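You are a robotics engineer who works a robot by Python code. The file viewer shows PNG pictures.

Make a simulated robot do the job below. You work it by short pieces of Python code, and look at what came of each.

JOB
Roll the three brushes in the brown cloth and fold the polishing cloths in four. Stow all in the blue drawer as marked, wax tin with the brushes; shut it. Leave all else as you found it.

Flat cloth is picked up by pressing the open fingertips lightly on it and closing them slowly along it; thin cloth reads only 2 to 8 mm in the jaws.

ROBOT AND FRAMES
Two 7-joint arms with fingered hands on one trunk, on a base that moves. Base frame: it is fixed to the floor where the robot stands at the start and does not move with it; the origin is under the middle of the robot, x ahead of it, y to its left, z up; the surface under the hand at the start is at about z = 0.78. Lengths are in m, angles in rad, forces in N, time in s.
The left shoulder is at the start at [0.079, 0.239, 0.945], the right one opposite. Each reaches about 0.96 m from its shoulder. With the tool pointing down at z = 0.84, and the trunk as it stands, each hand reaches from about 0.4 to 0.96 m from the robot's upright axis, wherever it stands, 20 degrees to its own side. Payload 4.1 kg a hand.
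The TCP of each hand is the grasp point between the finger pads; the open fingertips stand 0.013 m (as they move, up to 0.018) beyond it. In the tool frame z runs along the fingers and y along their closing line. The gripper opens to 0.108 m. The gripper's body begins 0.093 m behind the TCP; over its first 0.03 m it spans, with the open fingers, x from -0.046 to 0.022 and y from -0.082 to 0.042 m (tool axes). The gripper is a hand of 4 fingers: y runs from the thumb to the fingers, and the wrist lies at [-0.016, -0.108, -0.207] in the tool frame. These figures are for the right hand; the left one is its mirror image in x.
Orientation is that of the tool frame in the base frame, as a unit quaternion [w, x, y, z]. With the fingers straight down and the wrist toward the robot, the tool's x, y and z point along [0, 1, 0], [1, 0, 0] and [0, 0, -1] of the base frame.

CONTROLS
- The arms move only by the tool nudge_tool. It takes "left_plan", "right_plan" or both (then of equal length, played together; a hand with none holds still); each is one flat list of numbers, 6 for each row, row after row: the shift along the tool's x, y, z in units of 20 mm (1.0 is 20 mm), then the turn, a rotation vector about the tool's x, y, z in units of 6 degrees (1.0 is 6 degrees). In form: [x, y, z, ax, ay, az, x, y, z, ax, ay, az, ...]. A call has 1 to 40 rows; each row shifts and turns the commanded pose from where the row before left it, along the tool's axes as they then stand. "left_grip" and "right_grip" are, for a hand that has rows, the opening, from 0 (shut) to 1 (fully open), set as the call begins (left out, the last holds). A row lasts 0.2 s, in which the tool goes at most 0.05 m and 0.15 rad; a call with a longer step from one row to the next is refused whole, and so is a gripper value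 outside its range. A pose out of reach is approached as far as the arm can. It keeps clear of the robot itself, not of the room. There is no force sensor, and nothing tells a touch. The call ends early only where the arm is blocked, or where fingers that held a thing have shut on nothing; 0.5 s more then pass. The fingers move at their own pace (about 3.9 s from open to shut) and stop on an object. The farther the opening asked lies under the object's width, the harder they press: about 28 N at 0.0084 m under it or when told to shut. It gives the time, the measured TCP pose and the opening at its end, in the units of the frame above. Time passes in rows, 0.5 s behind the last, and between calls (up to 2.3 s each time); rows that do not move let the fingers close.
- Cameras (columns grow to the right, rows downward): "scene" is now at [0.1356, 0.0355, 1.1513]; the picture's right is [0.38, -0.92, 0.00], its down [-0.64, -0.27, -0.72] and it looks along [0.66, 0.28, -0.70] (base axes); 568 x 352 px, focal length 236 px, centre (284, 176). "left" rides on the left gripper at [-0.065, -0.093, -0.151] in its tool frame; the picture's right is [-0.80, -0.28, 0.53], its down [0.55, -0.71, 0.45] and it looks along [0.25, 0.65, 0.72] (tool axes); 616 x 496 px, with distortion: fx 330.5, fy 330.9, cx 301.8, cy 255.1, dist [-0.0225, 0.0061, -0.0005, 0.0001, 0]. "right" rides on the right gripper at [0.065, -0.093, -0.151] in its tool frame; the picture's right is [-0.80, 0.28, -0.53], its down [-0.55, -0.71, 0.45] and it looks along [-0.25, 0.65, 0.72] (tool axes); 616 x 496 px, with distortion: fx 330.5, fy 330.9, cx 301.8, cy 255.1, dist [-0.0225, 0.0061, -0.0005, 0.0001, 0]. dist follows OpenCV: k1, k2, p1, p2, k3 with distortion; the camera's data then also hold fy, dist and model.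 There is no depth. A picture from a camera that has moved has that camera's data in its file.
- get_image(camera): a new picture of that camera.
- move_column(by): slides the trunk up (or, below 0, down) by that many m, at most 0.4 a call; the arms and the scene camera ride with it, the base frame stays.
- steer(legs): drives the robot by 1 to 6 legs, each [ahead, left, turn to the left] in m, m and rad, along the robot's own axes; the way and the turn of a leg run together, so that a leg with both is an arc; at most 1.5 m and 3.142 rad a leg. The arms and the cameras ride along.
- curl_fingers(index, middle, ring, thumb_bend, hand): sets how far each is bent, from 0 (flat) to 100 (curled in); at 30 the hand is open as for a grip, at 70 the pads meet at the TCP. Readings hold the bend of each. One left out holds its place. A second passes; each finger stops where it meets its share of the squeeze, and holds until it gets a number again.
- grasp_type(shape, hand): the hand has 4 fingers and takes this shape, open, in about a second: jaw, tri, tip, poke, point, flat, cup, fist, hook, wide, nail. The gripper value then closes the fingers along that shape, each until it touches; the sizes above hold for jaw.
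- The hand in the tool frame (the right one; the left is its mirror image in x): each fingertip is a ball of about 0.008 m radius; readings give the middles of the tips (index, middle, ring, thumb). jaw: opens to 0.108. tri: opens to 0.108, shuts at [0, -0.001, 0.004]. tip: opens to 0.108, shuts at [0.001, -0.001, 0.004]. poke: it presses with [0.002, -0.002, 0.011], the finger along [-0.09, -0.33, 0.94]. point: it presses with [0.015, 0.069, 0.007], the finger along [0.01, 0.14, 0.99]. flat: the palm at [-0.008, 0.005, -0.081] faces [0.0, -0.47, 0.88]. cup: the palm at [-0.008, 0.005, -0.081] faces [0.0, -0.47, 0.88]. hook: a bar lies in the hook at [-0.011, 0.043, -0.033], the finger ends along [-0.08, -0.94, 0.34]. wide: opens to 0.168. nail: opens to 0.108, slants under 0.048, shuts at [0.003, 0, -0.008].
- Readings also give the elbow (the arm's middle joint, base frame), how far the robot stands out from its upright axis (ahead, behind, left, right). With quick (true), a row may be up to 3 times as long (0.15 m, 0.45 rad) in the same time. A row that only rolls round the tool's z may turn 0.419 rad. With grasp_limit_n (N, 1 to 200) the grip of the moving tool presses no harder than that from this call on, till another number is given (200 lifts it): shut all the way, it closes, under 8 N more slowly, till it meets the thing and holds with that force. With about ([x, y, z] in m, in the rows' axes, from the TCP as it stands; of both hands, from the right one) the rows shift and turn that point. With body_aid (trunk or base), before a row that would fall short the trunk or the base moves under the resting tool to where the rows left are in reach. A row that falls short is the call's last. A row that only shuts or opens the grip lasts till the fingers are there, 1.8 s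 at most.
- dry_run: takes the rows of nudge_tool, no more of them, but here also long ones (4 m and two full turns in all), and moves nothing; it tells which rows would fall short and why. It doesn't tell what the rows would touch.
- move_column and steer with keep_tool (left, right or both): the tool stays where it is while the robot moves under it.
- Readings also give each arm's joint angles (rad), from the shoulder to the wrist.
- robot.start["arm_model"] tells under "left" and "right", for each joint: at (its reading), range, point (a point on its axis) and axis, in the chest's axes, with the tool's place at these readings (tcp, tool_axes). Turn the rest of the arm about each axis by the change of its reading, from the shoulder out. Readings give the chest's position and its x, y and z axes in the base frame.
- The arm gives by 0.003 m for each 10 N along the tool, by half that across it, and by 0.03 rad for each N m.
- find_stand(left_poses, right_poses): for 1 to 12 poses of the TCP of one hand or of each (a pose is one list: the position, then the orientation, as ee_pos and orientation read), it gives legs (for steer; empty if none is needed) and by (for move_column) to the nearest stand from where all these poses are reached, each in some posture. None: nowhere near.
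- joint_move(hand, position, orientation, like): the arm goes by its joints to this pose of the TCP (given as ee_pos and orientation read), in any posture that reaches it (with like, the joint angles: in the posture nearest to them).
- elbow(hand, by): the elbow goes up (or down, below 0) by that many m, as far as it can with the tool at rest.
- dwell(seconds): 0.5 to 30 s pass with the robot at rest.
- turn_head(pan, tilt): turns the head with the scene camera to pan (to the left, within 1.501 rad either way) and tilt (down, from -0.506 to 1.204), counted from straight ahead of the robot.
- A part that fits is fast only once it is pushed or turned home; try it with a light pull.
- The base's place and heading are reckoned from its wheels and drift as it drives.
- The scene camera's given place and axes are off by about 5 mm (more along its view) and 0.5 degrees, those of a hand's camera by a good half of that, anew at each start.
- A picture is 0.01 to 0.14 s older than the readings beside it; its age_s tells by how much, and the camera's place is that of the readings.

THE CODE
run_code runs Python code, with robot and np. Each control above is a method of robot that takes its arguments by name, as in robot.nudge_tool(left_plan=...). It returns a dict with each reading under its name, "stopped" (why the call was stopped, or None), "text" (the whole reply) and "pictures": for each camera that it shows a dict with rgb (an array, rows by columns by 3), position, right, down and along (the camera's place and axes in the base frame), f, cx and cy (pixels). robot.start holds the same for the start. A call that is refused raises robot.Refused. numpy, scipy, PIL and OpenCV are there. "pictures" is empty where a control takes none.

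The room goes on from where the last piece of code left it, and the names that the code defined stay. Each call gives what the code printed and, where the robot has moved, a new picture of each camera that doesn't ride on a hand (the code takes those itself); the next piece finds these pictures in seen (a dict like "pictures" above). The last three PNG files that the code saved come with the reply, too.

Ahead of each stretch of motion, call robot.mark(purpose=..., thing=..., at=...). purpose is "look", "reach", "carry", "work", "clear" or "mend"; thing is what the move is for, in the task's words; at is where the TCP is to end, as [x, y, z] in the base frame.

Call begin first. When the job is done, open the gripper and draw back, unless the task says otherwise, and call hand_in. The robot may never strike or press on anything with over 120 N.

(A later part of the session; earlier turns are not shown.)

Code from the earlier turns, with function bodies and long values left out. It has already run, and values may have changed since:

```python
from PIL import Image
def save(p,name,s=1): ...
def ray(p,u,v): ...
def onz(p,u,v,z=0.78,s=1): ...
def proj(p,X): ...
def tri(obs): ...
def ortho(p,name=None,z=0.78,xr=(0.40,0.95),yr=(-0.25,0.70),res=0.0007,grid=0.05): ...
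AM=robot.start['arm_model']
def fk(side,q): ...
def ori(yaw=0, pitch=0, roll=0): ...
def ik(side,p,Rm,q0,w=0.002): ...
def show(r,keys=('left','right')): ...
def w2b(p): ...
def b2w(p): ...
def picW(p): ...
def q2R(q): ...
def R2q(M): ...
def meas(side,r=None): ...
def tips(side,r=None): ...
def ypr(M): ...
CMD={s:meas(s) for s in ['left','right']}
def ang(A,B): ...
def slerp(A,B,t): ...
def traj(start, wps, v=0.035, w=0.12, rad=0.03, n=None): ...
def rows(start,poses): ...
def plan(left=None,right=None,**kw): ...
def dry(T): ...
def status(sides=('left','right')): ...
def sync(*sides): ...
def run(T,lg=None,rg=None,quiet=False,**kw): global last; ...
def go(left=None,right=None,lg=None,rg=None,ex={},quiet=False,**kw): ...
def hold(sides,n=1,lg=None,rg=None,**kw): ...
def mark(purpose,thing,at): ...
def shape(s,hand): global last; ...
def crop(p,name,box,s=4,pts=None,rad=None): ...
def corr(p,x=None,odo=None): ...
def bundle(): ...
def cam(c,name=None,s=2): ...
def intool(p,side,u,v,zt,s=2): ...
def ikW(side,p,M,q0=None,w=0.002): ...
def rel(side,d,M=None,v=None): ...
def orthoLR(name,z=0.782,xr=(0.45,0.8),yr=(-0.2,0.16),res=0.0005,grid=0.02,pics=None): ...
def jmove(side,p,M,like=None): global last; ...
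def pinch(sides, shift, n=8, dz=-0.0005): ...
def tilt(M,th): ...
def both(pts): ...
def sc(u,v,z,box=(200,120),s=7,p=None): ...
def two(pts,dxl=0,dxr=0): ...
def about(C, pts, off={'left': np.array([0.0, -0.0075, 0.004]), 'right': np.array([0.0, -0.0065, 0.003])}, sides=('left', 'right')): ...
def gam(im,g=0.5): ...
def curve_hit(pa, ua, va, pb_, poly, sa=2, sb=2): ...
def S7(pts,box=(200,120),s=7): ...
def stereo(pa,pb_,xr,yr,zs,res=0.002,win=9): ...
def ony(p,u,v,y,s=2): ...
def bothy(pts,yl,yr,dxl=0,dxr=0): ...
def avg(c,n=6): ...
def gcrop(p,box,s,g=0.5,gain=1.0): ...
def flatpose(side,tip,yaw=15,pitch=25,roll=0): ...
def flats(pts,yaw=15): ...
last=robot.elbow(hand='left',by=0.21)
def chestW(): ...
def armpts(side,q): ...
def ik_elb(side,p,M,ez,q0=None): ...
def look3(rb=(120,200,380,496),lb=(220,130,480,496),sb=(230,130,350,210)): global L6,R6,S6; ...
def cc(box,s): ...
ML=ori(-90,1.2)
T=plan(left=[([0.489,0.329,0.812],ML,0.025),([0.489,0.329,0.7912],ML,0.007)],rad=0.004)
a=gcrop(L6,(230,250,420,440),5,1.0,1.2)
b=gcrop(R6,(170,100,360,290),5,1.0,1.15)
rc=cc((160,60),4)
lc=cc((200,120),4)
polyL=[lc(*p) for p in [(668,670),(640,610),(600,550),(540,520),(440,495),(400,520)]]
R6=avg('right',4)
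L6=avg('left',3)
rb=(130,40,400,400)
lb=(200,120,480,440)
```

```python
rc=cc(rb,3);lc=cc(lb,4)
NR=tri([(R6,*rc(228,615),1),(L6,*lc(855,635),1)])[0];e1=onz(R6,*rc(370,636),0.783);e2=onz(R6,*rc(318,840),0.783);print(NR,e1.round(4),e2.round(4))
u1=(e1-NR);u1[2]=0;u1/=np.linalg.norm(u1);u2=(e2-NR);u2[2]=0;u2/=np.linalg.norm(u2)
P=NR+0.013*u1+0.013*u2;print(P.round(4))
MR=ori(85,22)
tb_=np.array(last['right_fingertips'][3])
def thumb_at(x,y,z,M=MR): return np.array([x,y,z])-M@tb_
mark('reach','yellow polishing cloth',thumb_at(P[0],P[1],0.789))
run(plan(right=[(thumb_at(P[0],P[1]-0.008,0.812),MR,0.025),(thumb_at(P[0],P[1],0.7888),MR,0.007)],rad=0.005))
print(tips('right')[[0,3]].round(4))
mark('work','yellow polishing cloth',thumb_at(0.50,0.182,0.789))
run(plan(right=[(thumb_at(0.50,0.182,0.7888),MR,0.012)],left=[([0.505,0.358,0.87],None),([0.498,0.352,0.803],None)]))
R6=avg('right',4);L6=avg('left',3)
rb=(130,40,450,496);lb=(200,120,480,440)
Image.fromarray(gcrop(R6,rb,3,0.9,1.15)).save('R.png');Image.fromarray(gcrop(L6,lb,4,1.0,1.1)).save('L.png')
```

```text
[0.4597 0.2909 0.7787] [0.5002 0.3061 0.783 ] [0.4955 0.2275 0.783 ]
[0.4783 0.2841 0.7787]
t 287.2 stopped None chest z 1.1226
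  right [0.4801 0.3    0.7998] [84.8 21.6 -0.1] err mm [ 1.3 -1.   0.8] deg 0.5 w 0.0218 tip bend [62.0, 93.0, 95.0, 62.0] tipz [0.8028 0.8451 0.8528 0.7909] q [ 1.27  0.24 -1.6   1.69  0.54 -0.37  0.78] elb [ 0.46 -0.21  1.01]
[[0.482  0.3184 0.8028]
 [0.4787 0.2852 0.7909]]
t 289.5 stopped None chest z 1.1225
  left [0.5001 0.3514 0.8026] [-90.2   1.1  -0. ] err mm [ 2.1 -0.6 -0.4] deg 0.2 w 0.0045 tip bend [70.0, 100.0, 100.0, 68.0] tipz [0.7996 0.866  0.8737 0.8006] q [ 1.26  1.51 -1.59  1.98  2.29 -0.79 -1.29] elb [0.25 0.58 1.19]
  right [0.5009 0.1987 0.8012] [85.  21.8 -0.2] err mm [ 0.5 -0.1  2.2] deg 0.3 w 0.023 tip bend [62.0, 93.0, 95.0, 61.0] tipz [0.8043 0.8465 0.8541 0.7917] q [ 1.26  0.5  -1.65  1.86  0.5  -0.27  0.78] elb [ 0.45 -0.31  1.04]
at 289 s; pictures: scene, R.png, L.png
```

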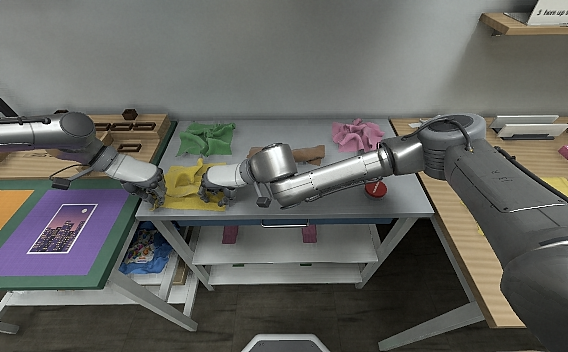

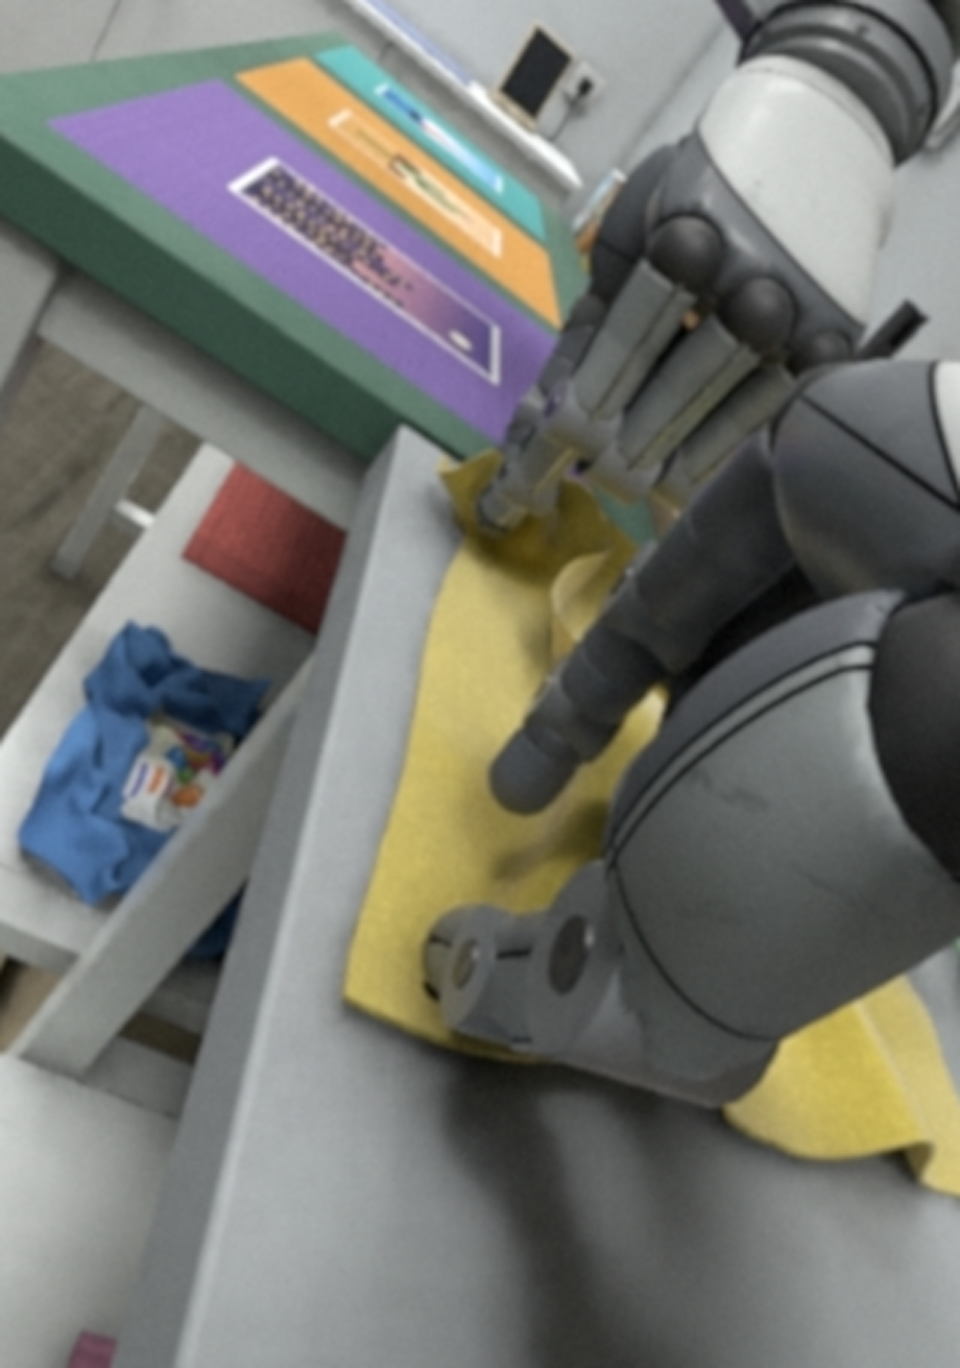

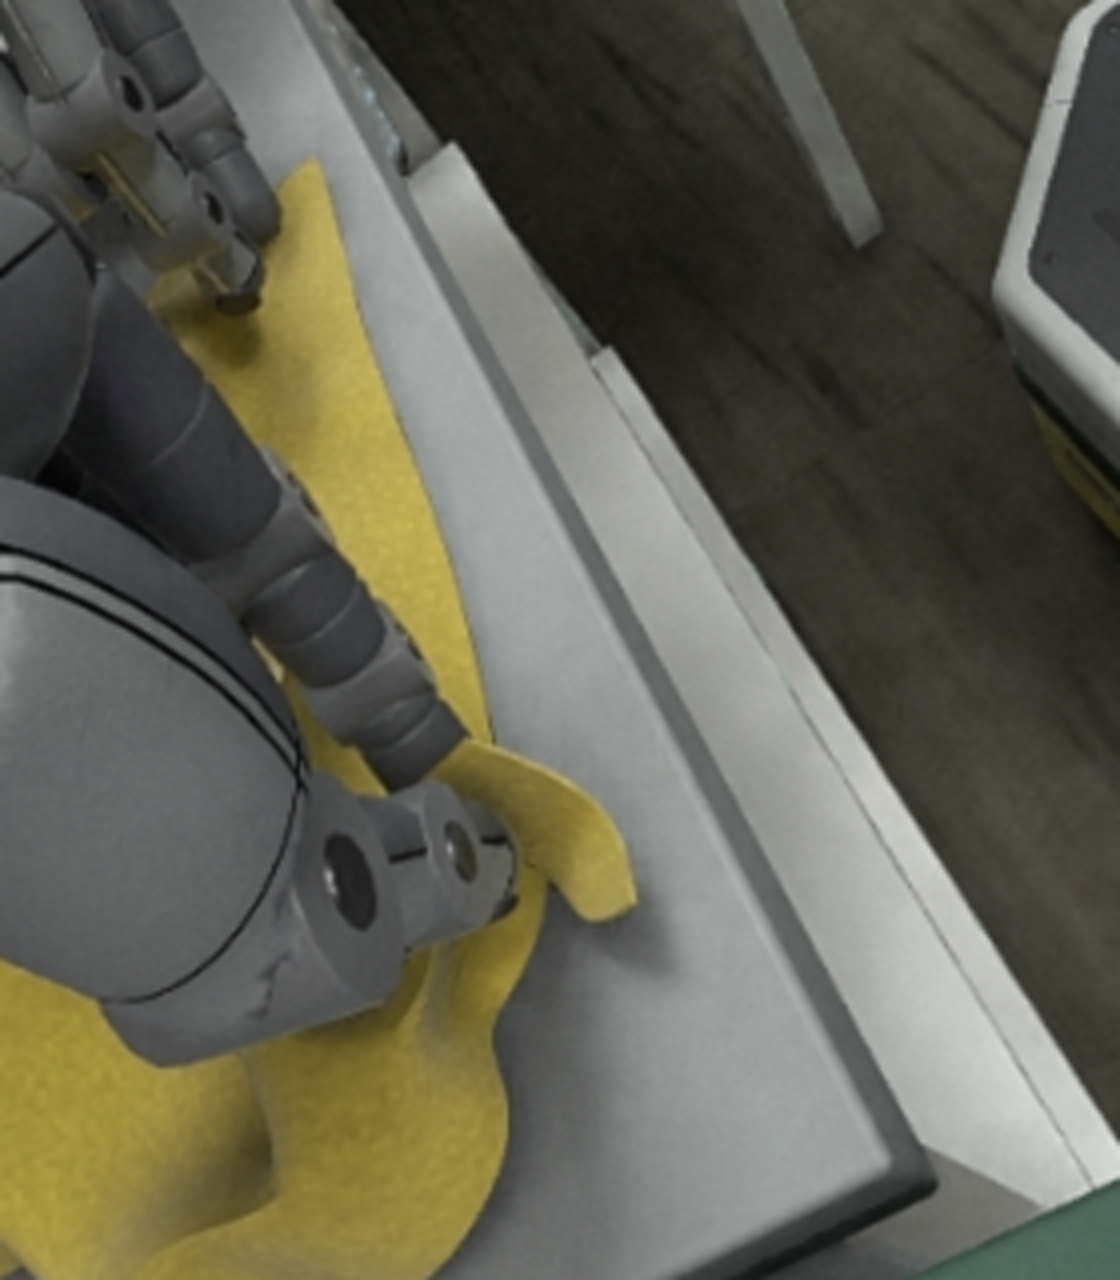

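```python
rc=cc(rb,3);lc=cc(lb,4)
NR=tri([(R6,*rc(345,1000),1),(L6,*lc(316,157),1)])[0];print(NR,[onz(L6,*lc(u,v),0.783).round(4) for u,v in [(370,350),(430,510),(490,735)]])
MR=ori(88,1.0)
mark('reach','yellow polishing cloth',[0.497,0.21,0.792])
run(plan(right=[rel('right',[0,0.002,0.006],None,0.006),([0.497,0.210,0.803],MR,0.01)],n=6,rad=0.003),rg=0.43,quiet=True)
run(plan(right=[([0.497,0.210,0.7916],MR,0.006)]))
print(tips('right')[[0,3]].round(4))
mark('work','yellow polishing cloth',[0.497,0.23,0.792])
pinch(['right'],0.02,n=10,dz=0)
run(plan(left=[([0.50,0.352,0.85],None,0.02)],right=[([0.499,0.226,0.85],None,0.02)]))
R6=avg('right',3);L6=avg('left',3);S6=avg('scene',3)
Image.fromarray(gcrop(R6,rb,3,0.9,1.15)).save('R.png');Image.fromarray(gcrop(L6,(200,120,480,496),3,1.0,1.1)).save('L.png')
```

```text
[0.4823 0.1691 0.7809] [array([0.4878, 0.2421, 0.783 ]), array([0.4893, 0.2882, 0.783 ]), array([0.4945, 0.3354, 0.783 ])]
t 292.8 stopped None chest z 1.1226
  right [0.4969 0.21   0.7932] [87.8  0.7 -0.2] err mm [-0.1 -0.   1.6] deg 0.4 w 0.0474 tip bend [55.0, 93.0, 95.0, 51.0] tipz [0.7904 0.8439 0.8534 0.7901] q [ 1.74  0.31 -1.97  1.79  0.98 -0.25  0.78] elb [ 0.47 -0.19  1.19]
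[[0.4969 0.2374 0.7904]
 [0.4987 0.1778 0.7901]]
STOPPED stopped in row 11 (right hand): the held thing left the tool; the commanded pose is now the measured one time: 296.1
left_ee_pos: [0.5568, 0.5939, 0.8028]
left_orientation: [0.01, 0.999, 0.04, 0.0]
left_gripper_width: 0.0045
left_shape: tip
left_bend: [70.0, 100.0, 100.0, 68.0]
left_fingertips: [[-0.0021, 0.0066, 0.0031], [0.0088, -0.0029, -0.0635], [0.0274, -0.0049, -0.0712], [-0.001, -0.0087, 0.0018]]
left_joint angles: [1.26, 1.511, -1.59, 1.979, 2.288, -0.785, -1.286]
left_elbow: [0.287, 0.806, 1.191]
right_ee_pos: [0.5652, 0.4725, 0.7944]
right_orientation: [0.001, -0.023, 1.0, 0.007]
right_gripper_width: 0.0
right_shape: tip
right_bend: [70.0, 100.0, 100.0, 70.0]
right_fingertips: [[0.0019,
t 296.1 stopped stopped in row 11 (right hand): the held thing left the tool; the commanded pose is now the measured one chest z 1.1224
  right [0.4987 0.2299 0.7944] [87.8  0.8 -0.1] err mm [ 1.  -0.1  2.8] deg 0.3 w 0.0 tip bend [70.0, 100.0, 100.0, 70.0] tipz [0.7905 0.8568 0.8642 0.7894] q [ 1.77  0.26 -1.98  1.74  1.03 -0.23  0.78] elb [ 0.47 -0.17  1.19]
Traceback (most recent call last):
  File "code124", line 9, in <module>
    pinch(['right'],0.02,n=10,dz=0)
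    ~~~~~^^^^^^^^^^^^^^^^^^^^^^^^^^
  File "code38", line 13, in pinch
    run(T,lg=0 if 'left' in sides else None,rg=0 if 'right' in sides else None)
    ~~~^^^^^^^^^^^^^^^^^^^^^^^^^^^^^^^^^^^^^^^^^^^^^^^^^^^^^^^^^^^^^^^^^^^^^^^^
  File "code8", line 72, in run
    print('STOPPED',last['stopped'],last['text'][:600]);status(T.keys());raise RuntimeError('stopped')
                                                                         ^^^^^^^^^^^^^^^^^^^^^^^^^^^^^
RuntimeError: stopped
at 296 s; pictures: scene
```

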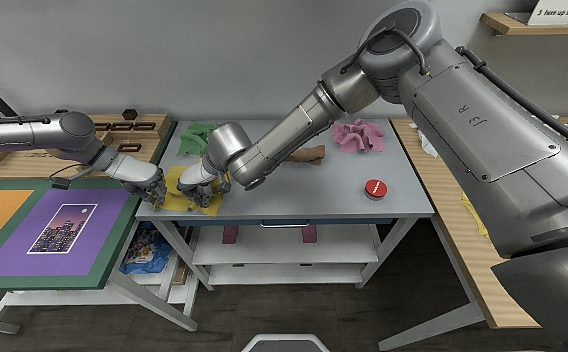

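```python
sync('right')
R6=avg('right',4);L6=avg('left',4)
Image.fromarray(gcrop(R6,(180,200,420,460),4,0.9,1.15)).save('R.png');Image.fromarray(gcrop(L6,(200,130,380,330),6,1.0,1.1)).save('L.png')
```

```text
at 299 s; pictures: R.png, L.png
```

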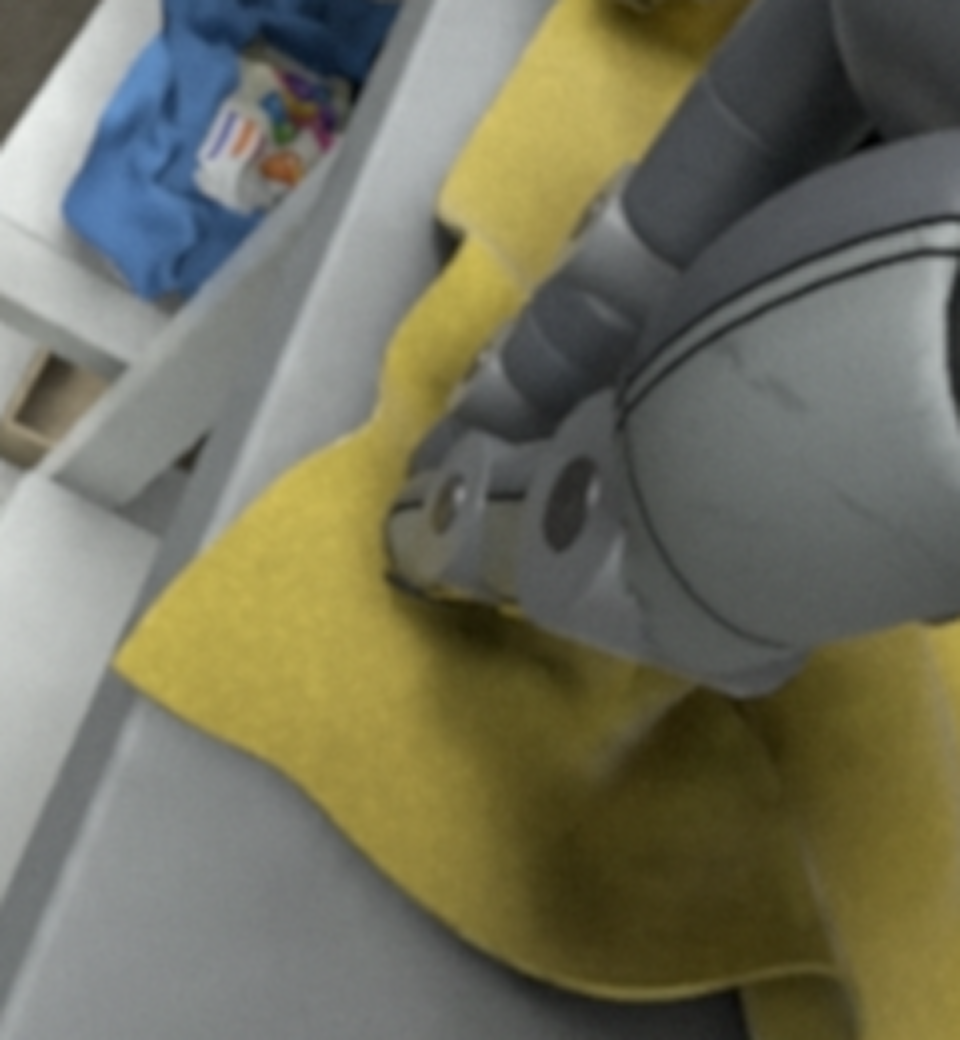

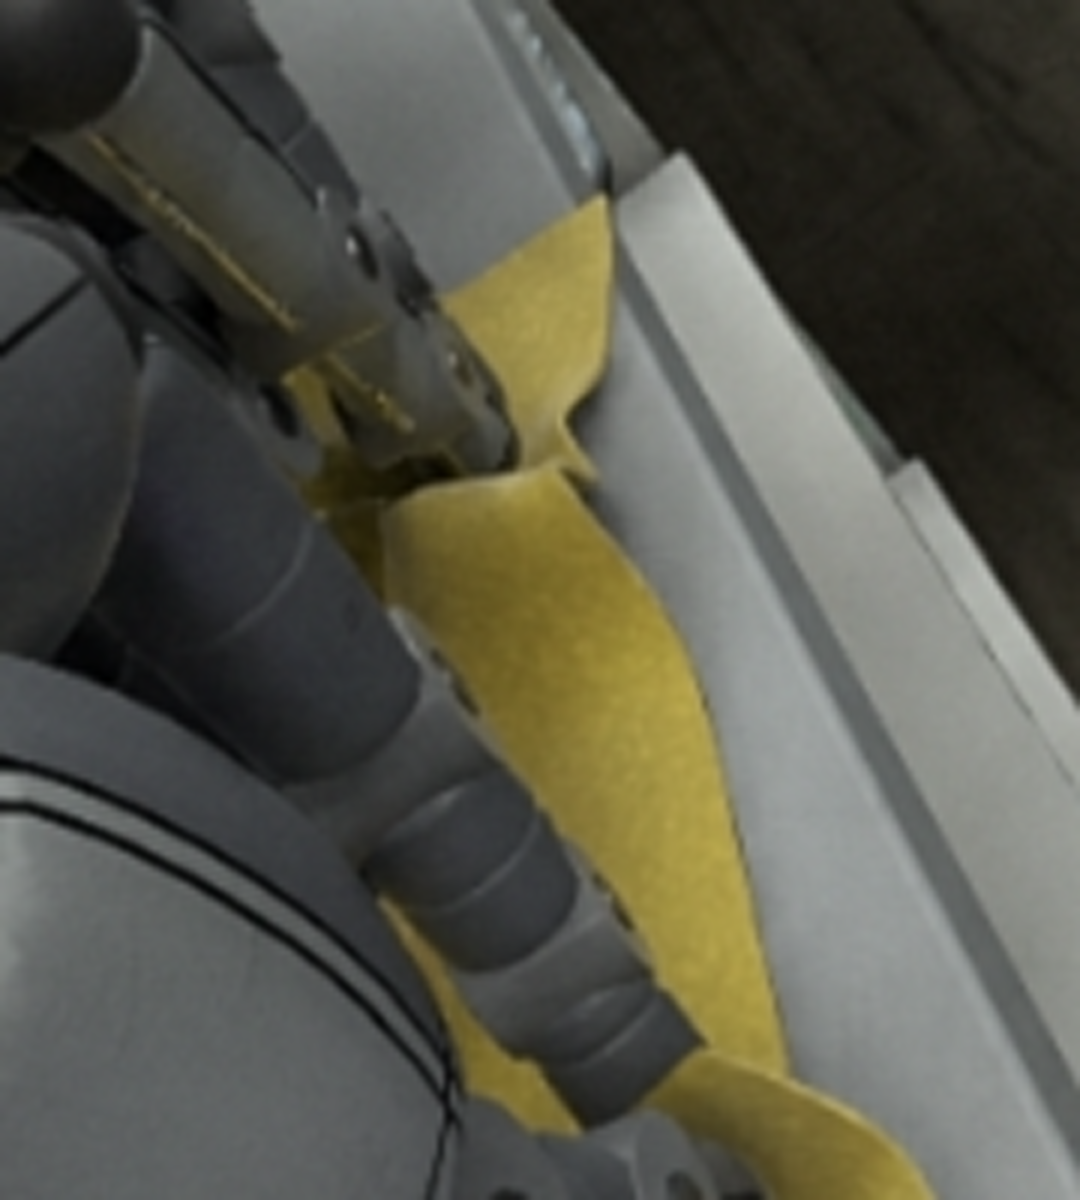

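```python
rc=cc((180,200),4);lc=cc((200,130),6)
NR=tri([(R6,*rc(115,665),1),(L6,*lc(607,192),1)])[0];print(NR,[onz(R6,*rc(u,v),0.783).round(4) for u,v in [(280,480),(375,425),(280,775),(450,925)]])
print('table edge',[onz(R6,*rc(u,v),0.7805).round(4) for u,v in [(5,1035),(120,745),(215,520),(435,5)]],[onz(L6,*lc(u,v),0.7805).round(4) for u,v in [(480,20),(700,430),(1070,1130)]])
def sidesg(s): return 1 if s=='right' else -1
IB={s:np.array([0.0,0.0215,0.0045]) for s in ['left','right']}
def idx_at(s,b,M,ib=None): return np.array(b,float)-M@(IB[s] if ib is None else ib)
for s,y,yaw in [('left',0.335,15),('left',0.335,0),('left',0.335,-15),('right',0.11,30),('right',0.11,20),('left',0.03,-25),('right',-0.19,10)]:
    M=ori(yaw,38);p=idx_at(s,[0.474,y,0.79],M)
    for ez in (1.0,1.1):
        q,e=ik_elb(s,p,M,ez);P=armpts(s,q)
        print(s,y,yaw,ez,q.round(2),round(e,4),'elb',P[3].round(2),'wr',P[5].round(2),'cam',(p+M@np.array([0.065*sidesg(s),-0.093,-0.151])).round(2))
```

```text
[0.4657 0.1927 0.7792] [array([0.4754, 0.2221, 0.783 ]), array([0.4852, 0.2367, 0.783 ]), array([0.489 , 0.1883, 0.783 ]), array([0.5161, 0.1809, 0.783 ])]
table edge [array([0.4712, 0.1549, 0.7805]), array([0.4703, 0.1845, 0.7805]), array([0.47  , 0.214 , 0.7805]), array([0.4696, 0.3208, 0.7805])] [array([0.4702, 0.1307, 0.7805]), array([0.4691, 0.2506, 0.7805]), array([0.4684, 0.3616, 0.7805])]
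left 0.335 15 1.0 [ 0.04  1.18 -0.71  2.51  2.64  1.37 -1.59] 0.0183 elb [0.11 0.59 0.96] wr [0.26 0.3  0.86] cam [0.31 0.22 0.84]
left 0.335 15 1.1 [ 1.31  1.02 -2.27  2.51  2.82  2.01 -0.75] 0.0057 elb [0.38 0.49 1.11] wr [0.25 0.29 0.87] cam [0.31 0.22 0.84]
left 0.335 0 1.0 [-0.19  1.29 -0.46  2.51  2.69  0.96 -1.6 ] 0.0 elb [0.05 0.61 1.  ] wr [0.24 0.35 0.88] cam [0.29 0.27 0.84]
left 0.335 0 1.1 [ 0.16  1.45 -0.93  2.51  2.56  1.11 -1.34] 0.0101 elb [0.13 0.62 1.06] wr [0.25 0.36 0.87] cam [0.29 0.27 0.84]
left 0.335 -15 1.0 [-0.4   1.25 -0.14  2.37  2.86  0.43 -1.79] 0.0004 elb [0.01 0.6  1.  ] wr [0.25 0.41 0.88] cam [0.28 0.32 0.84]
left 0.335 -15 1.1 [ 0.1   1.57 -0.89  2.47  2.38  0.8  -1.18] 0.0 elb [0.11 0.63 1.1 ] wr [0.25 0.41 0.88] cam [0.28 0.32 0.84]
right 0.11 30 1.0 [ 1.22  0.4  -2.11  2.12 -0.5  -1.6   2.1 ] 0.0 elb [ 0.45 -0.28  1.  ] wr [ 0.28 -0.02  0.88] cam [0.28 0.07 0.84]
right 0.11 30 1.1 [ 1.56  0.21 -2.4   2.15 -0.28 -1.74  2.53] 0.0 elb [ 0.47 -0.18  1.1 ] wr [ 0.28 -0.02  0.88] cam [0.28 0.07 0.84]
right 0.11 20 1.0 [ 1.26  0.27 -2.13  2.11 -0.32 -1.84  2.19] 0.0 elb [ 0.45 -0.23  1.  ] wr [0.26 0.02 0.88] cam [0.28 0.11 0.84]
right 0.11 20 1.1 [ 1.59  0.09 -2.37  2.16 -0.03 -1.9   2.64] 0.0 elb [ 0.46 -0.14  1.1 ] wr [0.26 0.02 0.88] cam [0.28 0.11 0.84]
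left 0.03 -25 1.0 [ 1.04  0.77 -1.7   2.49  2.69  1.53 -1.45] 0.0 elb [0.4  0.43 1.  ] wr [0.27 0.14 0.88] cam [0.28 0.05 0.84]
left 0.03 -25 1.1 [ 1.46  0.5  -2.14  2.45  2.81  1.82 -0.98] 0.0 elb [0.47 0.3  1.1 ] wr [0.27 0.14 0.88] cam [0.28 0.05 0.84]
right -0.19 10 1.0 [ 0.68  1.16 -1.82  2.32 -0.92 -1.38  2.03] 0.0 elb [ 0.25 -0.56  1.  ] wr [ 0.25 -0.25  0.88] cam [ 0.28 -0.16  0.84]
right -0.19 10 1.1 [ 1.26  0.93 -2.57  2.33 -0.78 -1.77  2.45] 0.0009 elb [ 0.39 -0.47  1.08] wr [ 0.25 -0.25  0.88] cam [ 0.28 -0.16  0.84]
at 299 s; pictures: none, as the robot has not moved
```

```python
import time, inspect
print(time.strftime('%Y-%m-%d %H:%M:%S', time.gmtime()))
status()
S6=cam('scene','S',2); L6=cam('left','L',1.5); R6=cam('right','R',1.5)
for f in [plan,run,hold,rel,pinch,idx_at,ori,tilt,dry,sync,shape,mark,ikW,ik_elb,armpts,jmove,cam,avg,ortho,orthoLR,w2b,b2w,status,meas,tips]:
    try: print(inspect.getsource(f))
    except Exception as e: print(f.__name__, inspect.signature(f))
```

```text
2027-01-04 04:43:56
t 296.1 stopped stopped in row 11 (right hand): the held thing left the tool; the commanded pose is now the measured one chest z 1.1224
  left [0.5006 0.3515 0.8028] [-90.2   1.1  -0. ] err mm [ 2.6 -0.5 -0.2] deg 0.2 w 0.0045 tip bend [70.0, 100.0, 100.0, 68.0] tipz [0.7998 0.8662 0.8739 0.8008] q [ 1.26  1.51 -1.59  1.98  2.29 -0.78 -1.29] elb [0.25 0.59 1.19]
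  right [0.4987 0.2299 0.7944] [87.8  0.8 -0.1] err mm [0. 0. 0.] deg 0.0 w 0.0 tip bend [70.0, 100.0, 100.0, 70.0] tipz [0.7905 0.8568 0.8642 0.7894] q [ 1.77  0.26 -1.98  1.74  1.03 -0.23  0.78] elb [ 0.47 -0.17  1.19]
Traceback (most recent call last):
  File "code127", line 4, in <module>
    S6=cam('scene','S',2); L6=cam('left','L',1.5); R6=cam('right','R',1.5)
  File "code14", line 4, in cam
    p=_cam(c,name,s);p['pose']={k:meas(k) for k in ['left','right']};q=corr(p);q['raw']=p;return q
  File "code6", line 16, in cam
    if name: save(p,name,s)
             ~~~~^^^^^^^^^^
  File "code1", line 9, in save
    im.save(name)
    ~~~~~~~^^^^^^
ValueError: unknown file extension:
at 301 s; pictures: none, as the robot has not moved
```

```python
S6=cam('scene','S.png',2); L6=cam('left','L.png',1.5); R6=cam('right','R.png',1.5)
```

```text
at 304 s; pictures: S.png, L.png, R.png
```

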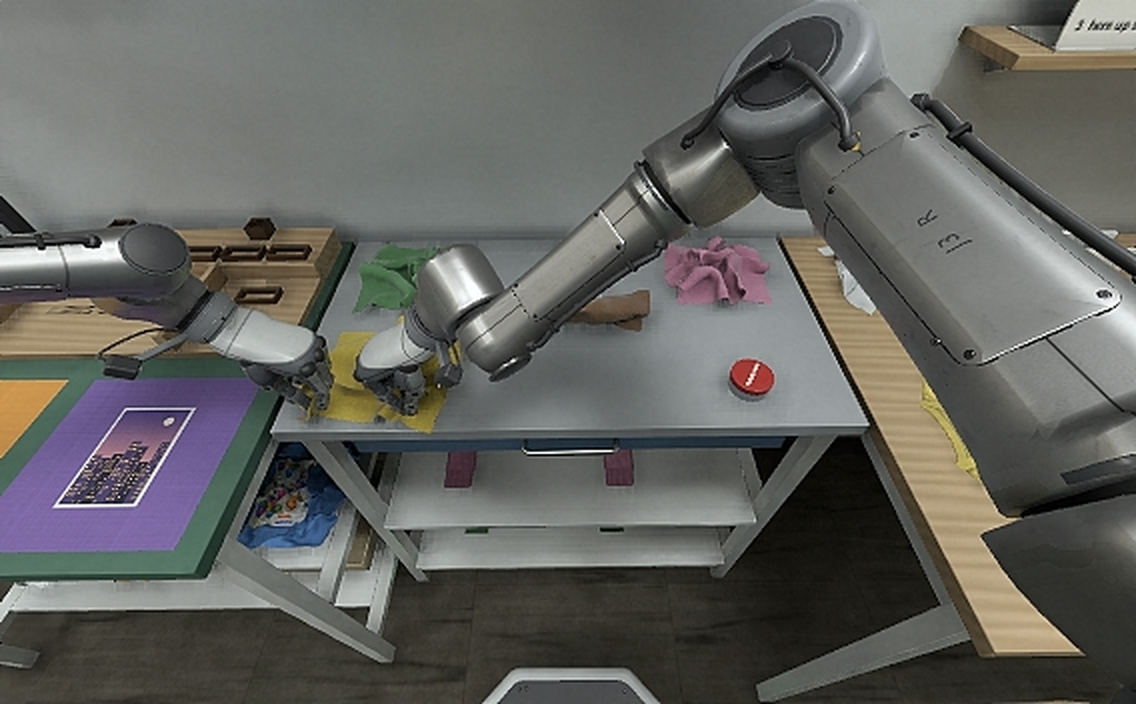

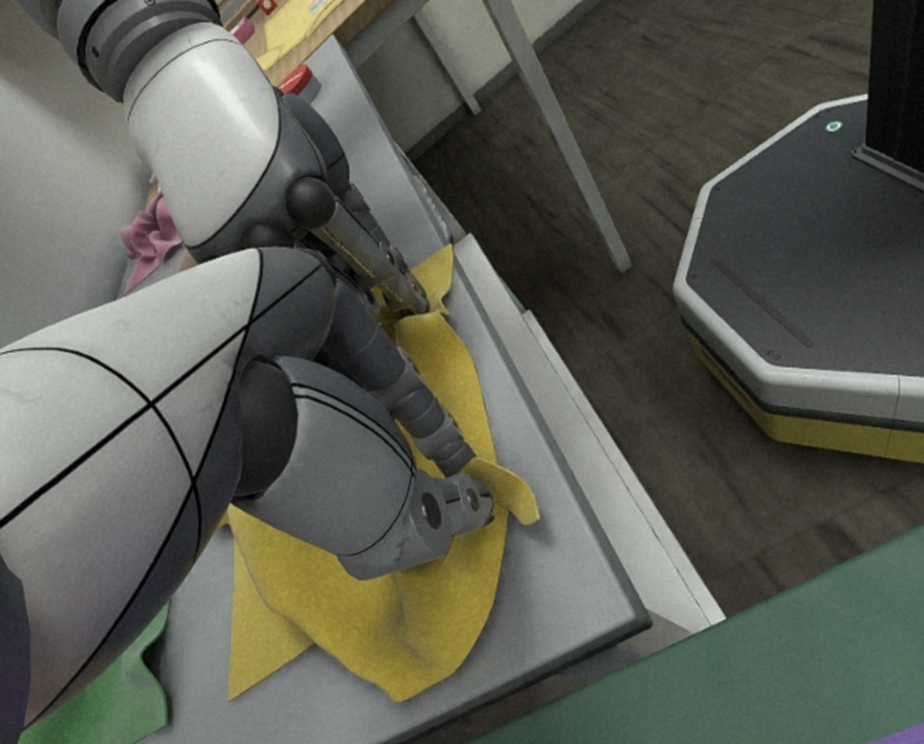

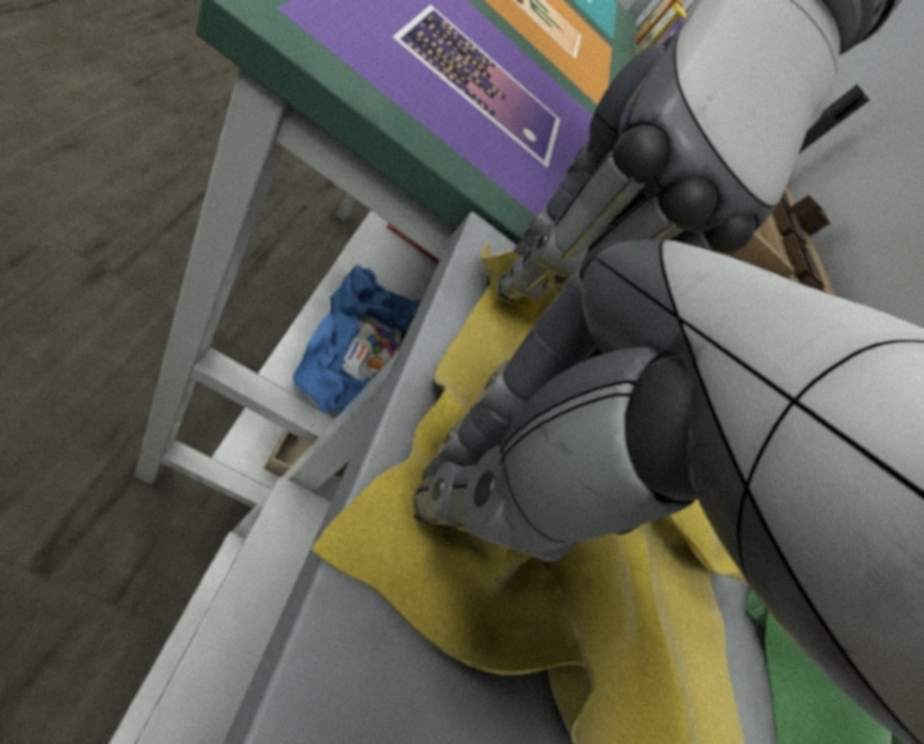

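```python
print(last['text'][:3000])
for s in ['left','right']: print(s,np.round(AM[s]['range'],2).tolist())
print('IB',IB)
La=avg('left',6);Ra=avg('right',6)
Image.fromarray(gcrop(La,(130,180,400,480),3.5,0.8)).save('a.png')
Image.fromarray(gcrop(Ra,(190,140,520,490),3,0.8)).save('b.png')
```

```text
time: 296.1
left_ee_pos: [0.5568, 0.5939, 0.8028]
left_orientation: [0.01, 0.999, 0.04, 0.0]
left_gripper_width: 0.0045
left_shape: tip
left_bend: [70.0, 100.0, 100.0, 68.0]
left_fingertips: [[-0.0021, 0.0066, 0.0031], [0.0088, -0.0029, -0.0635], [0.0274, -0.0049, -0.0712], [-0.001, -0.0087, 0.0018]]
left_joint angles: [1.26, 1.511, -1.59, 1.979, 2.288, -0.785, -1.286]
left_elbow: [0.287, 0.806, 1.191]
right_ee_pos: [0.5652, 0.4725, 0.7944]
right_orientation: [0.001, -0.023, 1.0, 0.007]
right_gripper_width: 0.0
right_shape: tip
right_bend: [70.0, 100.0, 100.0, 70.0]
right_fingertips: [[0.0019, 0.0035, 0.0039], [-0.0081, -0.0026, -0.0624], [-0.0266, -0.0047, -0.0698], [0.0002, -0.0068, 0.0049]]
right_joint angles: [1.766, 0.257, -1.977, 1.74, 1.028, -0.229, 0.775]
right_elbow: [0.569, 0.075, 1.193]
right joints allow a turn about the tool's z of: [2.443, -0.175]
trunk travel left (down, up): [-0.629, 0.311]
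robot x, y, heading: [0.0875, 0.2016, 0.084]
stands out: [0.56, 0.29, 0.67, 0.31]
chest position: [0.0933, 0.2086, 1.1224]
chest axes: [[0.9966, 0.0823, -0.0041], [-0.0823, 0.9966, -0.0024], [0.0039, 0.0027, 1.0]]
head pan, tilt: [0.0, 0.848]
stopped in row 11 (right hand): the held thing left the tool; the commanded pose is now the measured one
left [[-1.15, 2.97], [-0.4, 2.57], [-2.57, 2.57], [0.03, 2.51], [-2.86, 2.86], [-2.01, 2.01], [-3.0, 3.0]]
right [[-1.15, 2.97], [-0.4, 2.57], [-2.57, 2.57], [0.03, 2.51], [-2.86, 2.86], [-2.01, 2.01], [-3.0, 3.0]]
IB {'left': array([0.    , 0.0215, 0.0045]), 'right': array([0.    , 0.0215, 0.0045])}
at 307 s; pictures: a.png, b.png
```

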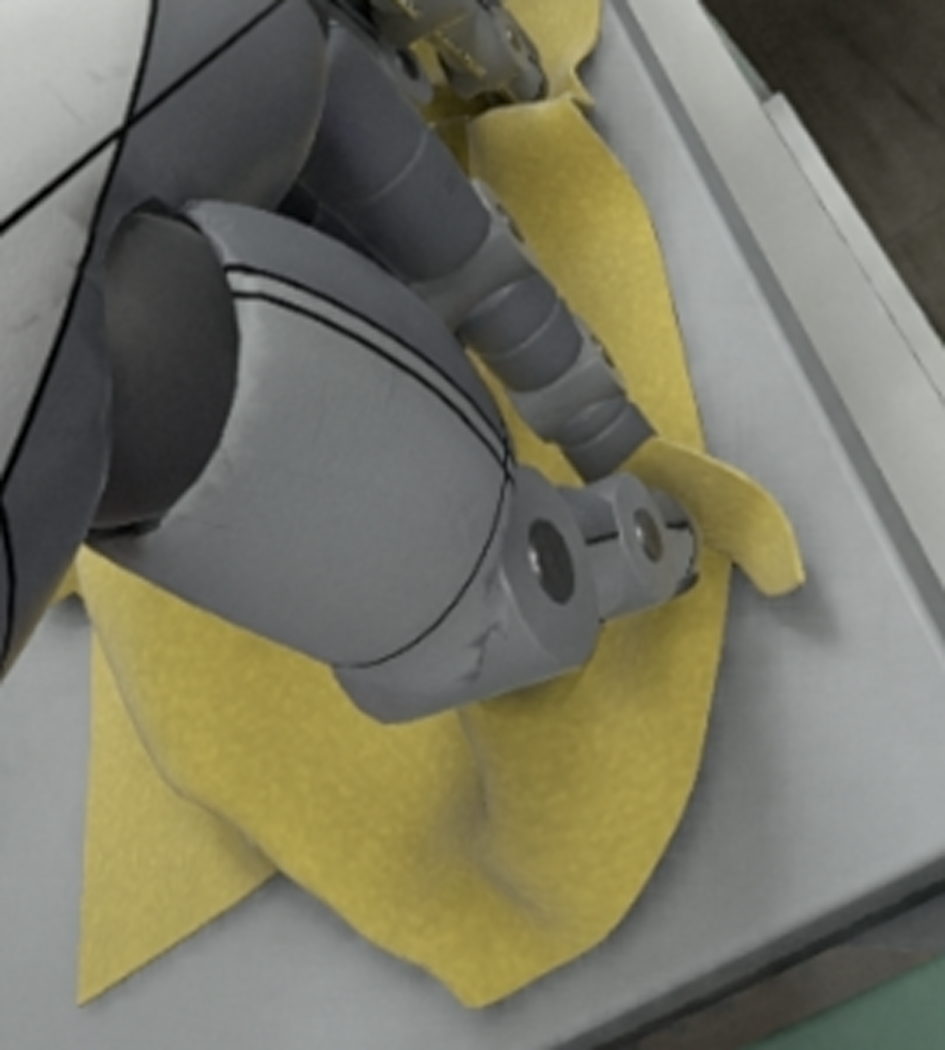

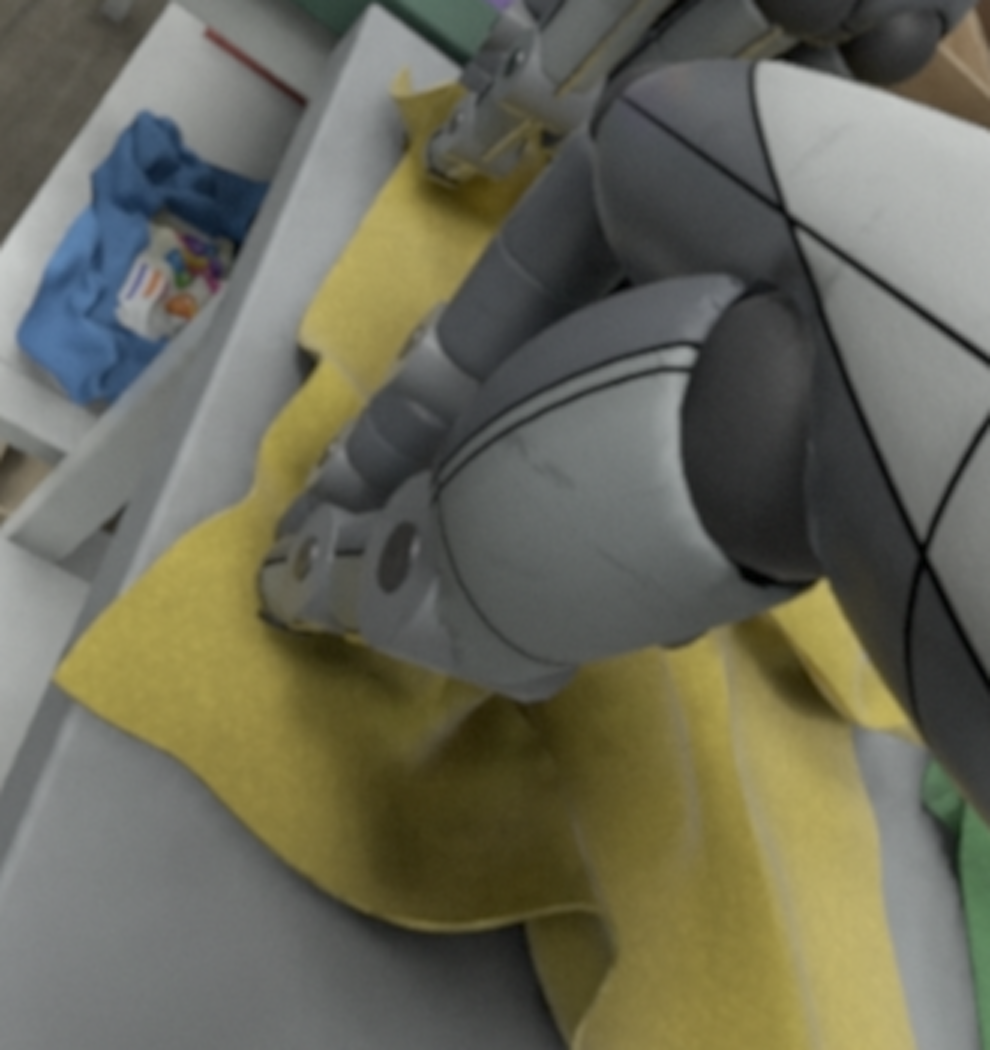

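```python
def ikB(side,p,M,b=(0,0,0),q0=None,tries=4):
    p=np.array(p,float)-np.array(b,float)
    best=None;rng=np.random.default_rng(0)
    q0=np.array(last[side+'_joint angles']) if q0 is None else q0
    q,e,m=ikW(side,p,M,q0)
    return q,e,m,armpts(side,q)+np.array(b)
def rep(tag,side,p,M,b,q0=None):
    q,e,m,P=ikB(side,p,M,b,q0);print('  %-22s %-5s err %.1f marg %.2f q'%(tag,side,e*1000,m),q.round(2),'elb',P[3].round(2),'wr',P[5].round(2));return q
P=armpts('left',np.array(last['left_joint angles']));print(P.round(3),np.linalg.norm(P[1]-P[3]),np.linalg.norm(P[3]-P[5]))
qn={'left':np.array([0.5,0.8,-0.8,1.8,0.8,-0.3,0.]),'right':np.array([0.5,0.8,-0.8,1.8,0.8,-0.3,0.])}
for b in [(-0.10,0.08,0),(-0.14,0.12,0),(-0.12,0.15,-0.05)]:
    print(b)
    rep('over L','left',(0.468,0.345,0.79),ori(-20,38),b,qn['left'])
    rep('over R','right',(0.468,0.125,0.79),ori(25,38),b,qn['right'])
    rep('over R .2','right',(0.468,0.2,0.79),ori(25,38),b,qn['right'])
    for z,y in [(1.03,0.36),(0.88,0.19),(0.8,0.33)]:
        rep('CW far L %.2f'%z,'left',(0.665,y,z),ori(-80,0),b)
        rep('CW near R %.2f'%z,'right',(0.455,y,z),ori(0,0),b,qn['right'])
    rep('green L','left',(0.73,0.355,0.79),ori(-10,0),b,qn['left'])
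    rep('green R','right',(0.73,0.195,0.79),ori(25,0),b,qn['right'])
```

```text
[[0.073 0.171 1.123]
 [0.094 0.24  1.137]
 [0.133 0.346 1.157]
 [0.251 0.586 1.191]
 [0.343 0.547 1.145]
 [0.514 0.463 1.01 ]
 [0.514 0.429 0.966]] 0.3841569215027349 0.3425383797375596
(-0.1, 0.08, 0)
  over L                 left  err 0.0 marg 0.46 q [ 0.05  1.03 -0.67  2.06 -0.58 -0.43  1.48] elb [0.01 0.64 0.91] wr [0.27 0.43 0.89]
  over R                 right err 0.0 marg 0.54 q [ 0.37  0.39 -1.04  1.98 -0.54 -0.93  1.09] elb [ 0.14 -0.26  0.79] wr [0.28 0.02 0.89]
  over R .2              right err 0.0 marg 0.66 q [ 0.5   0.26 -1.16  1.84 -0.58 -1.02  1.19] elb [ 0.18 -0.21  0.8 ] wr [0.28 0.1  0.89]
  CW far L 1.03          left  err 0.0 marg 0.50 q [ 1.45  0.89 -0.94  0.99  1.99 -1.5  -0.95] elb [0.33 0.51 1.18] wr [0.66 0.47 1.24]
  CW near R 1.03         right err 0.0 marg 0.51 q [ 2.11  0.11 -1.57  1.52  1.41 -1.35  1.9 ] elb [0.31 0.01 1.3 ] wr [0.35 0.34 1.24]
  CW far L 0.88          left  err 0.0 marg 0.79 q [ 1.26  0.64 -0.94  1.17  1.73 -1.22 -0.74] elb [0.35 0.45 1.07] wr [0.66 0.3  1.09]
  CW near R 0.88         right err 0.0 marg 0.48 q [ 1.65  0.43 -1.65  2.03  0.91 -1.46  2.08] elb [ 0.38 -0.16  1.18] wr [0.35 0.17 1.09]
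  CW far L 0.80          left  err 0.0 marg 0.72 q [ 1.1   0.71 -0.83  1.    1.75 -1.29 -1.06] elb [0.32 0.49 1.03] wr [0.66 0.44 1.01]
  CW near R 0.80         right err 0.1 marg 0.41 q [ 1.52  0.01 -1.62  1.53  0.82 -1.46  1.98] elb [ 0.35 -0.02  1.08] wr [0.35 0.31 1.01]
  green L                left  err 0.0 marg 1.09 q [ 1.03  0.76 -1.03  1.24  0.93 -0.91  0.58] elb [0.31 0.51 1.01] wr [0.63 0.39 1.  ]
  green R                right err 0.0 marg 0.46 q [ 1.4   0.06 -1.38  0.65  1.13 -0.78  0.6 ] elb [ 0.35 -0.05  1.05] wr [0.64 0.13 1.  ]
(-0.14, 0.12, 0)
  over L                 left  err 0.0 marg 0.51 q [ 0.19  0.93 -0.75  2.01 -0.46 -0.51  1.35] elb [0.02 0.65 0.89] wr [0.27 0.43 0.89]
  over R                 right err 0.0 marg 0.58 q [ 0.4   0.47 -0.97  1.94 -0.45 -0.82  1.09] elb [ 0.11 -0.25  0.81] wr [0.28 0.02 0.89]
  over R .2              right err 0.0 marg 0.69 q [ 0.51  0.34 -1.08  1.83 -0.51 -0.92  1.18] elb [ 0.14 -0.2   0.81] wr [0.28 0.1  0.89]
  CW far L 1.03          left  err 0.0 marg 0.43 q [ 1.54  0.66 -0.87  0.61  1.86 -1.58 -1.08] elb [0.32 0.46 1.18] wr [0.66 0.47 1.24]
  CW near R 1.03         right err 0.0 marg 0.61 q [ 2.04  0.2  -1.58  1.55  1.36 -1.34  1.83] elb [0.29 0.01 1.3 ] wr [0.35 0.34 1.24]
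  CW far L 0.88          left  err 0.0 marg 0.73 q [ 1.35  0.42 -0.87  0.79  1.68 -1.28 -0.89] elb [0.33 0.4  1.08] wr [0.66 0.3  1.09]
  CW near R 0.88         right err 0.0 marg 0.48 q [ 1.48  0.51 -1.5   1.99  0.81 -1.52  1.87] elb [ 0.33 -0.17  1.12] wr [0.35 0.17 1.09]
  CW far L 0.80          left  err 0.0 marg 0.54 q [ 1.24  0.48 -0.73  0.57  1.64 -1.35 -1.23] elb [0.32 0.43 1.05] wr [0.66 0.44 1.01]
  CW near R 0.80         right err 0.1 marg 0.51 q [ 1.48  0.11 -1.61  1.55  0.79 -1.42  1.91] elb [ 0.32 -0.02  1.08] wr [0.35 0.31 1.01]
  green L                left  err 0.0 marg 0.95 q [ 1.12  0.59 -1.01  0.99  0.95 -0.9   0.49] elb [0.3  0.48 1.02] wr [0.63 0.39 1.  ]
  green R                right err 10.9 marg 0.33 q [ 1.47 -0.   -1.58  0.37  1.57 -0.66  0.31] elb [0.31 0.02 1.07] wr [0.63 0.13 1.  ]
(-0.12, 0.15, -0.05)
  over L                 left  err 0.0 marg 0.32 q [ 0.28  0.99 -0.84  2.19 -0.38 -0.72  1.33] elb [0.07 0.7  0.86] wr [0.27 0.43 0.89]
  over R                 right err 0.0 marg 0.38 q [ 0.43  0.59 -0.97  2.13 -0.36 -0.94  1.08] elb [ 0.13 -0.26  0.78] wr [0.28 0.02 0.89]
  over R .2              right err 0.0 marg 0.48 q [ 0.48  0.39 -1.02  2.03 -0.41 -1.03  1.03] elb [ 0.16 -0.19  0.76] wr [0.28 0.1  0.89]
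  CW far L 1.03          left  err 0.0 marg 0.47 q [ 1.58  0.75 -0.95  0.83  1.96 -1.54 -0.9 ] elb [0.33 0.52 1.16] wr [0.66 0.47 1.24]
  CW near R 1.03         right err 0.0 marg 0.65 q [ 2.13  0.32 -1.55  1.68  1.44 -1.36  1.84] elb [0.3  0.01 1.29] wr [0.35 0.34 1.24]
  CW far L 0.88          left  err 0.0 marg 0.75 q [ 1.39  0.49 -0.93  0.99  1.71 -1.26 -0.71] elb [0.35 0.45 1.06] wr [0.66 0.3  1.09]
  CW near R 0.88         right err 0.0 marg 0.37 q [ 1.47  0.6  -1.38  2.14  0.88 -1.63  1.84] elb [ 0.35 -0.17  1.09] wr [0.35 0.17 1.09]
  CW far L 0.80          left  err 0.0 marg 0.72 q [ 1.22  0.63 -0.87  0.97  1.74 -1.29 -0.95] elb [0.33 0.52 1.01] wr [0.66 0.44 1.01]
  CW near R 0.80         right err 0.0 marg 0.55 q [ 1.6   0.23 -1.62  1.76  0.88 -1.45  2.  ] elb [ 0.35 -0.02  1.09] wr [0.35 0.31 1.01]
  green L                left  err 0.0 marg 1.02 q [ 1.17  0.68 -1.09  1.2   0.95 -0.98  0.66] elb [0.32 0.54 1.  ] wr [0.63 0.39 1.  ]
  green R                right err 0.0 marg 0.65 q [ 1.38  0.24 -1.23  0.84  1.08 -0.89  0.53] elb [ 0.35 -0.05  1.02] wr [0.64 0.13 1.  ]
at 307 s; pictures: none, as the robot has not moved
```

```python
mark('reach','yellow polishing cloth',(0.47,0.205,0.835))
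Mr=ori(22,25)
T=plan(right=[rel('right',(0,0,0.02),None,0.012),((0.465,0.205,0.835),Mr)],w=0.13)
dry(T)
T2=dict(T)
run(T,rg=0.25)
```

```text
DRY 12 rows: every row is in reach
right fingertips at the last pose, as now bent (base frame): [[0.537, 0.448, 0.832], [0.512, 0.423, 0.892], [0.516, 0.405, 0.897], [0.53, 0.443, 0.829]]
t 311.1 stopped None chest z 1.1225
  right [0.4651 0.2044 0.8348] [21.8 24.8 -0. ] err mm [ 0.1 -0.6 -0.2] deg 0.2 w 0.0256 tip bend [59.0, 93.0, 95.0, 61.0] tipz [0.8395 0.8797 0.8861 0.8226] q [ 1.18  0.14 -1.66  2.04 -0.02 -1.72  1.77] elb [ 0.44 -0.19  0.97]
at 311 s; pictures: scene
```

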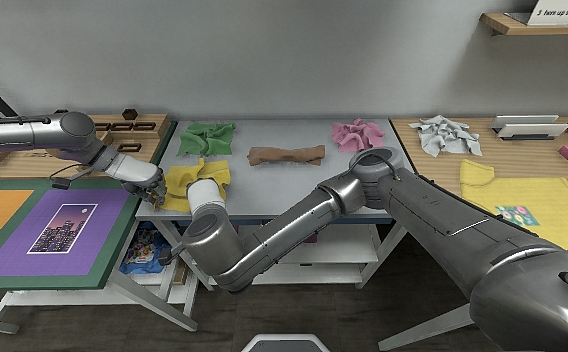

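```python
Lb=avg('left',4);Rb=avg('right',4);Sb=avg('scene',4)
mark('reach','yellow polishing cloth',CMD['right'][0])
last=robot.steer(legs=[[-0.11,0.12,0]],keep_tool='both')
print(last['robot x, y, heading'],last['stopped']);status()
L6=avg('left',4);R6=avg('right',4);S6=avg('scene',4)
save(dict(R6,rgb=R6['rgb'].astype(np.uint8)),'R.png',1.5);save(dict(L6,rgb=L6['rgb'].astype(np.uint8)),'L.png',1.5)
ims=[ortho(p,None,z=0.7805,xr=(0.42,0.62),yr=(0.1,0.42),res=0.0005,grid=0.02) for p in (Lb,Rb,L6,R6)]
Image.fromarray(np.vstack([np.hstack(ims[:2]),np.hstack(ims[2:])])).save('o.png')
```

```text
[-0.0316, 0.3174, 0.078] None
t 315.6 stopped None chest z 1.1221
  left [0.501  0.3514 0.8027] [-90.3   1.1  -0. ] err mm [ 3.  -0.6 -0.3] deg 0.3 w 0.0045 tip bend [70.0, 100.0, 100.0, 68.0] tipz [0.7997 0.8661 0.8738 0.8007] q [ 1.36  1.15 -1.57  1.74  2.22 -0.78 -1.08] elb [0.26 0.63 1.16]
  right [0.4652 0.2048 0.8345] [21.6 24.8  0. ] err mm [ 0.2 -0.2 -0.5] deg 0.4 w 0.0256 tip bend [59.0, 93.0, 95.0, 61.0] tipz [0.8392 0.8794 0.8857 0.8223] q [ 1.18  0.54 -1.63  2.08 -0.03 -1.37  1.73] elb [ 0.33 -0.21  1.01]
at 316 s; pictures: scene, R.png, L.png, o.png
```

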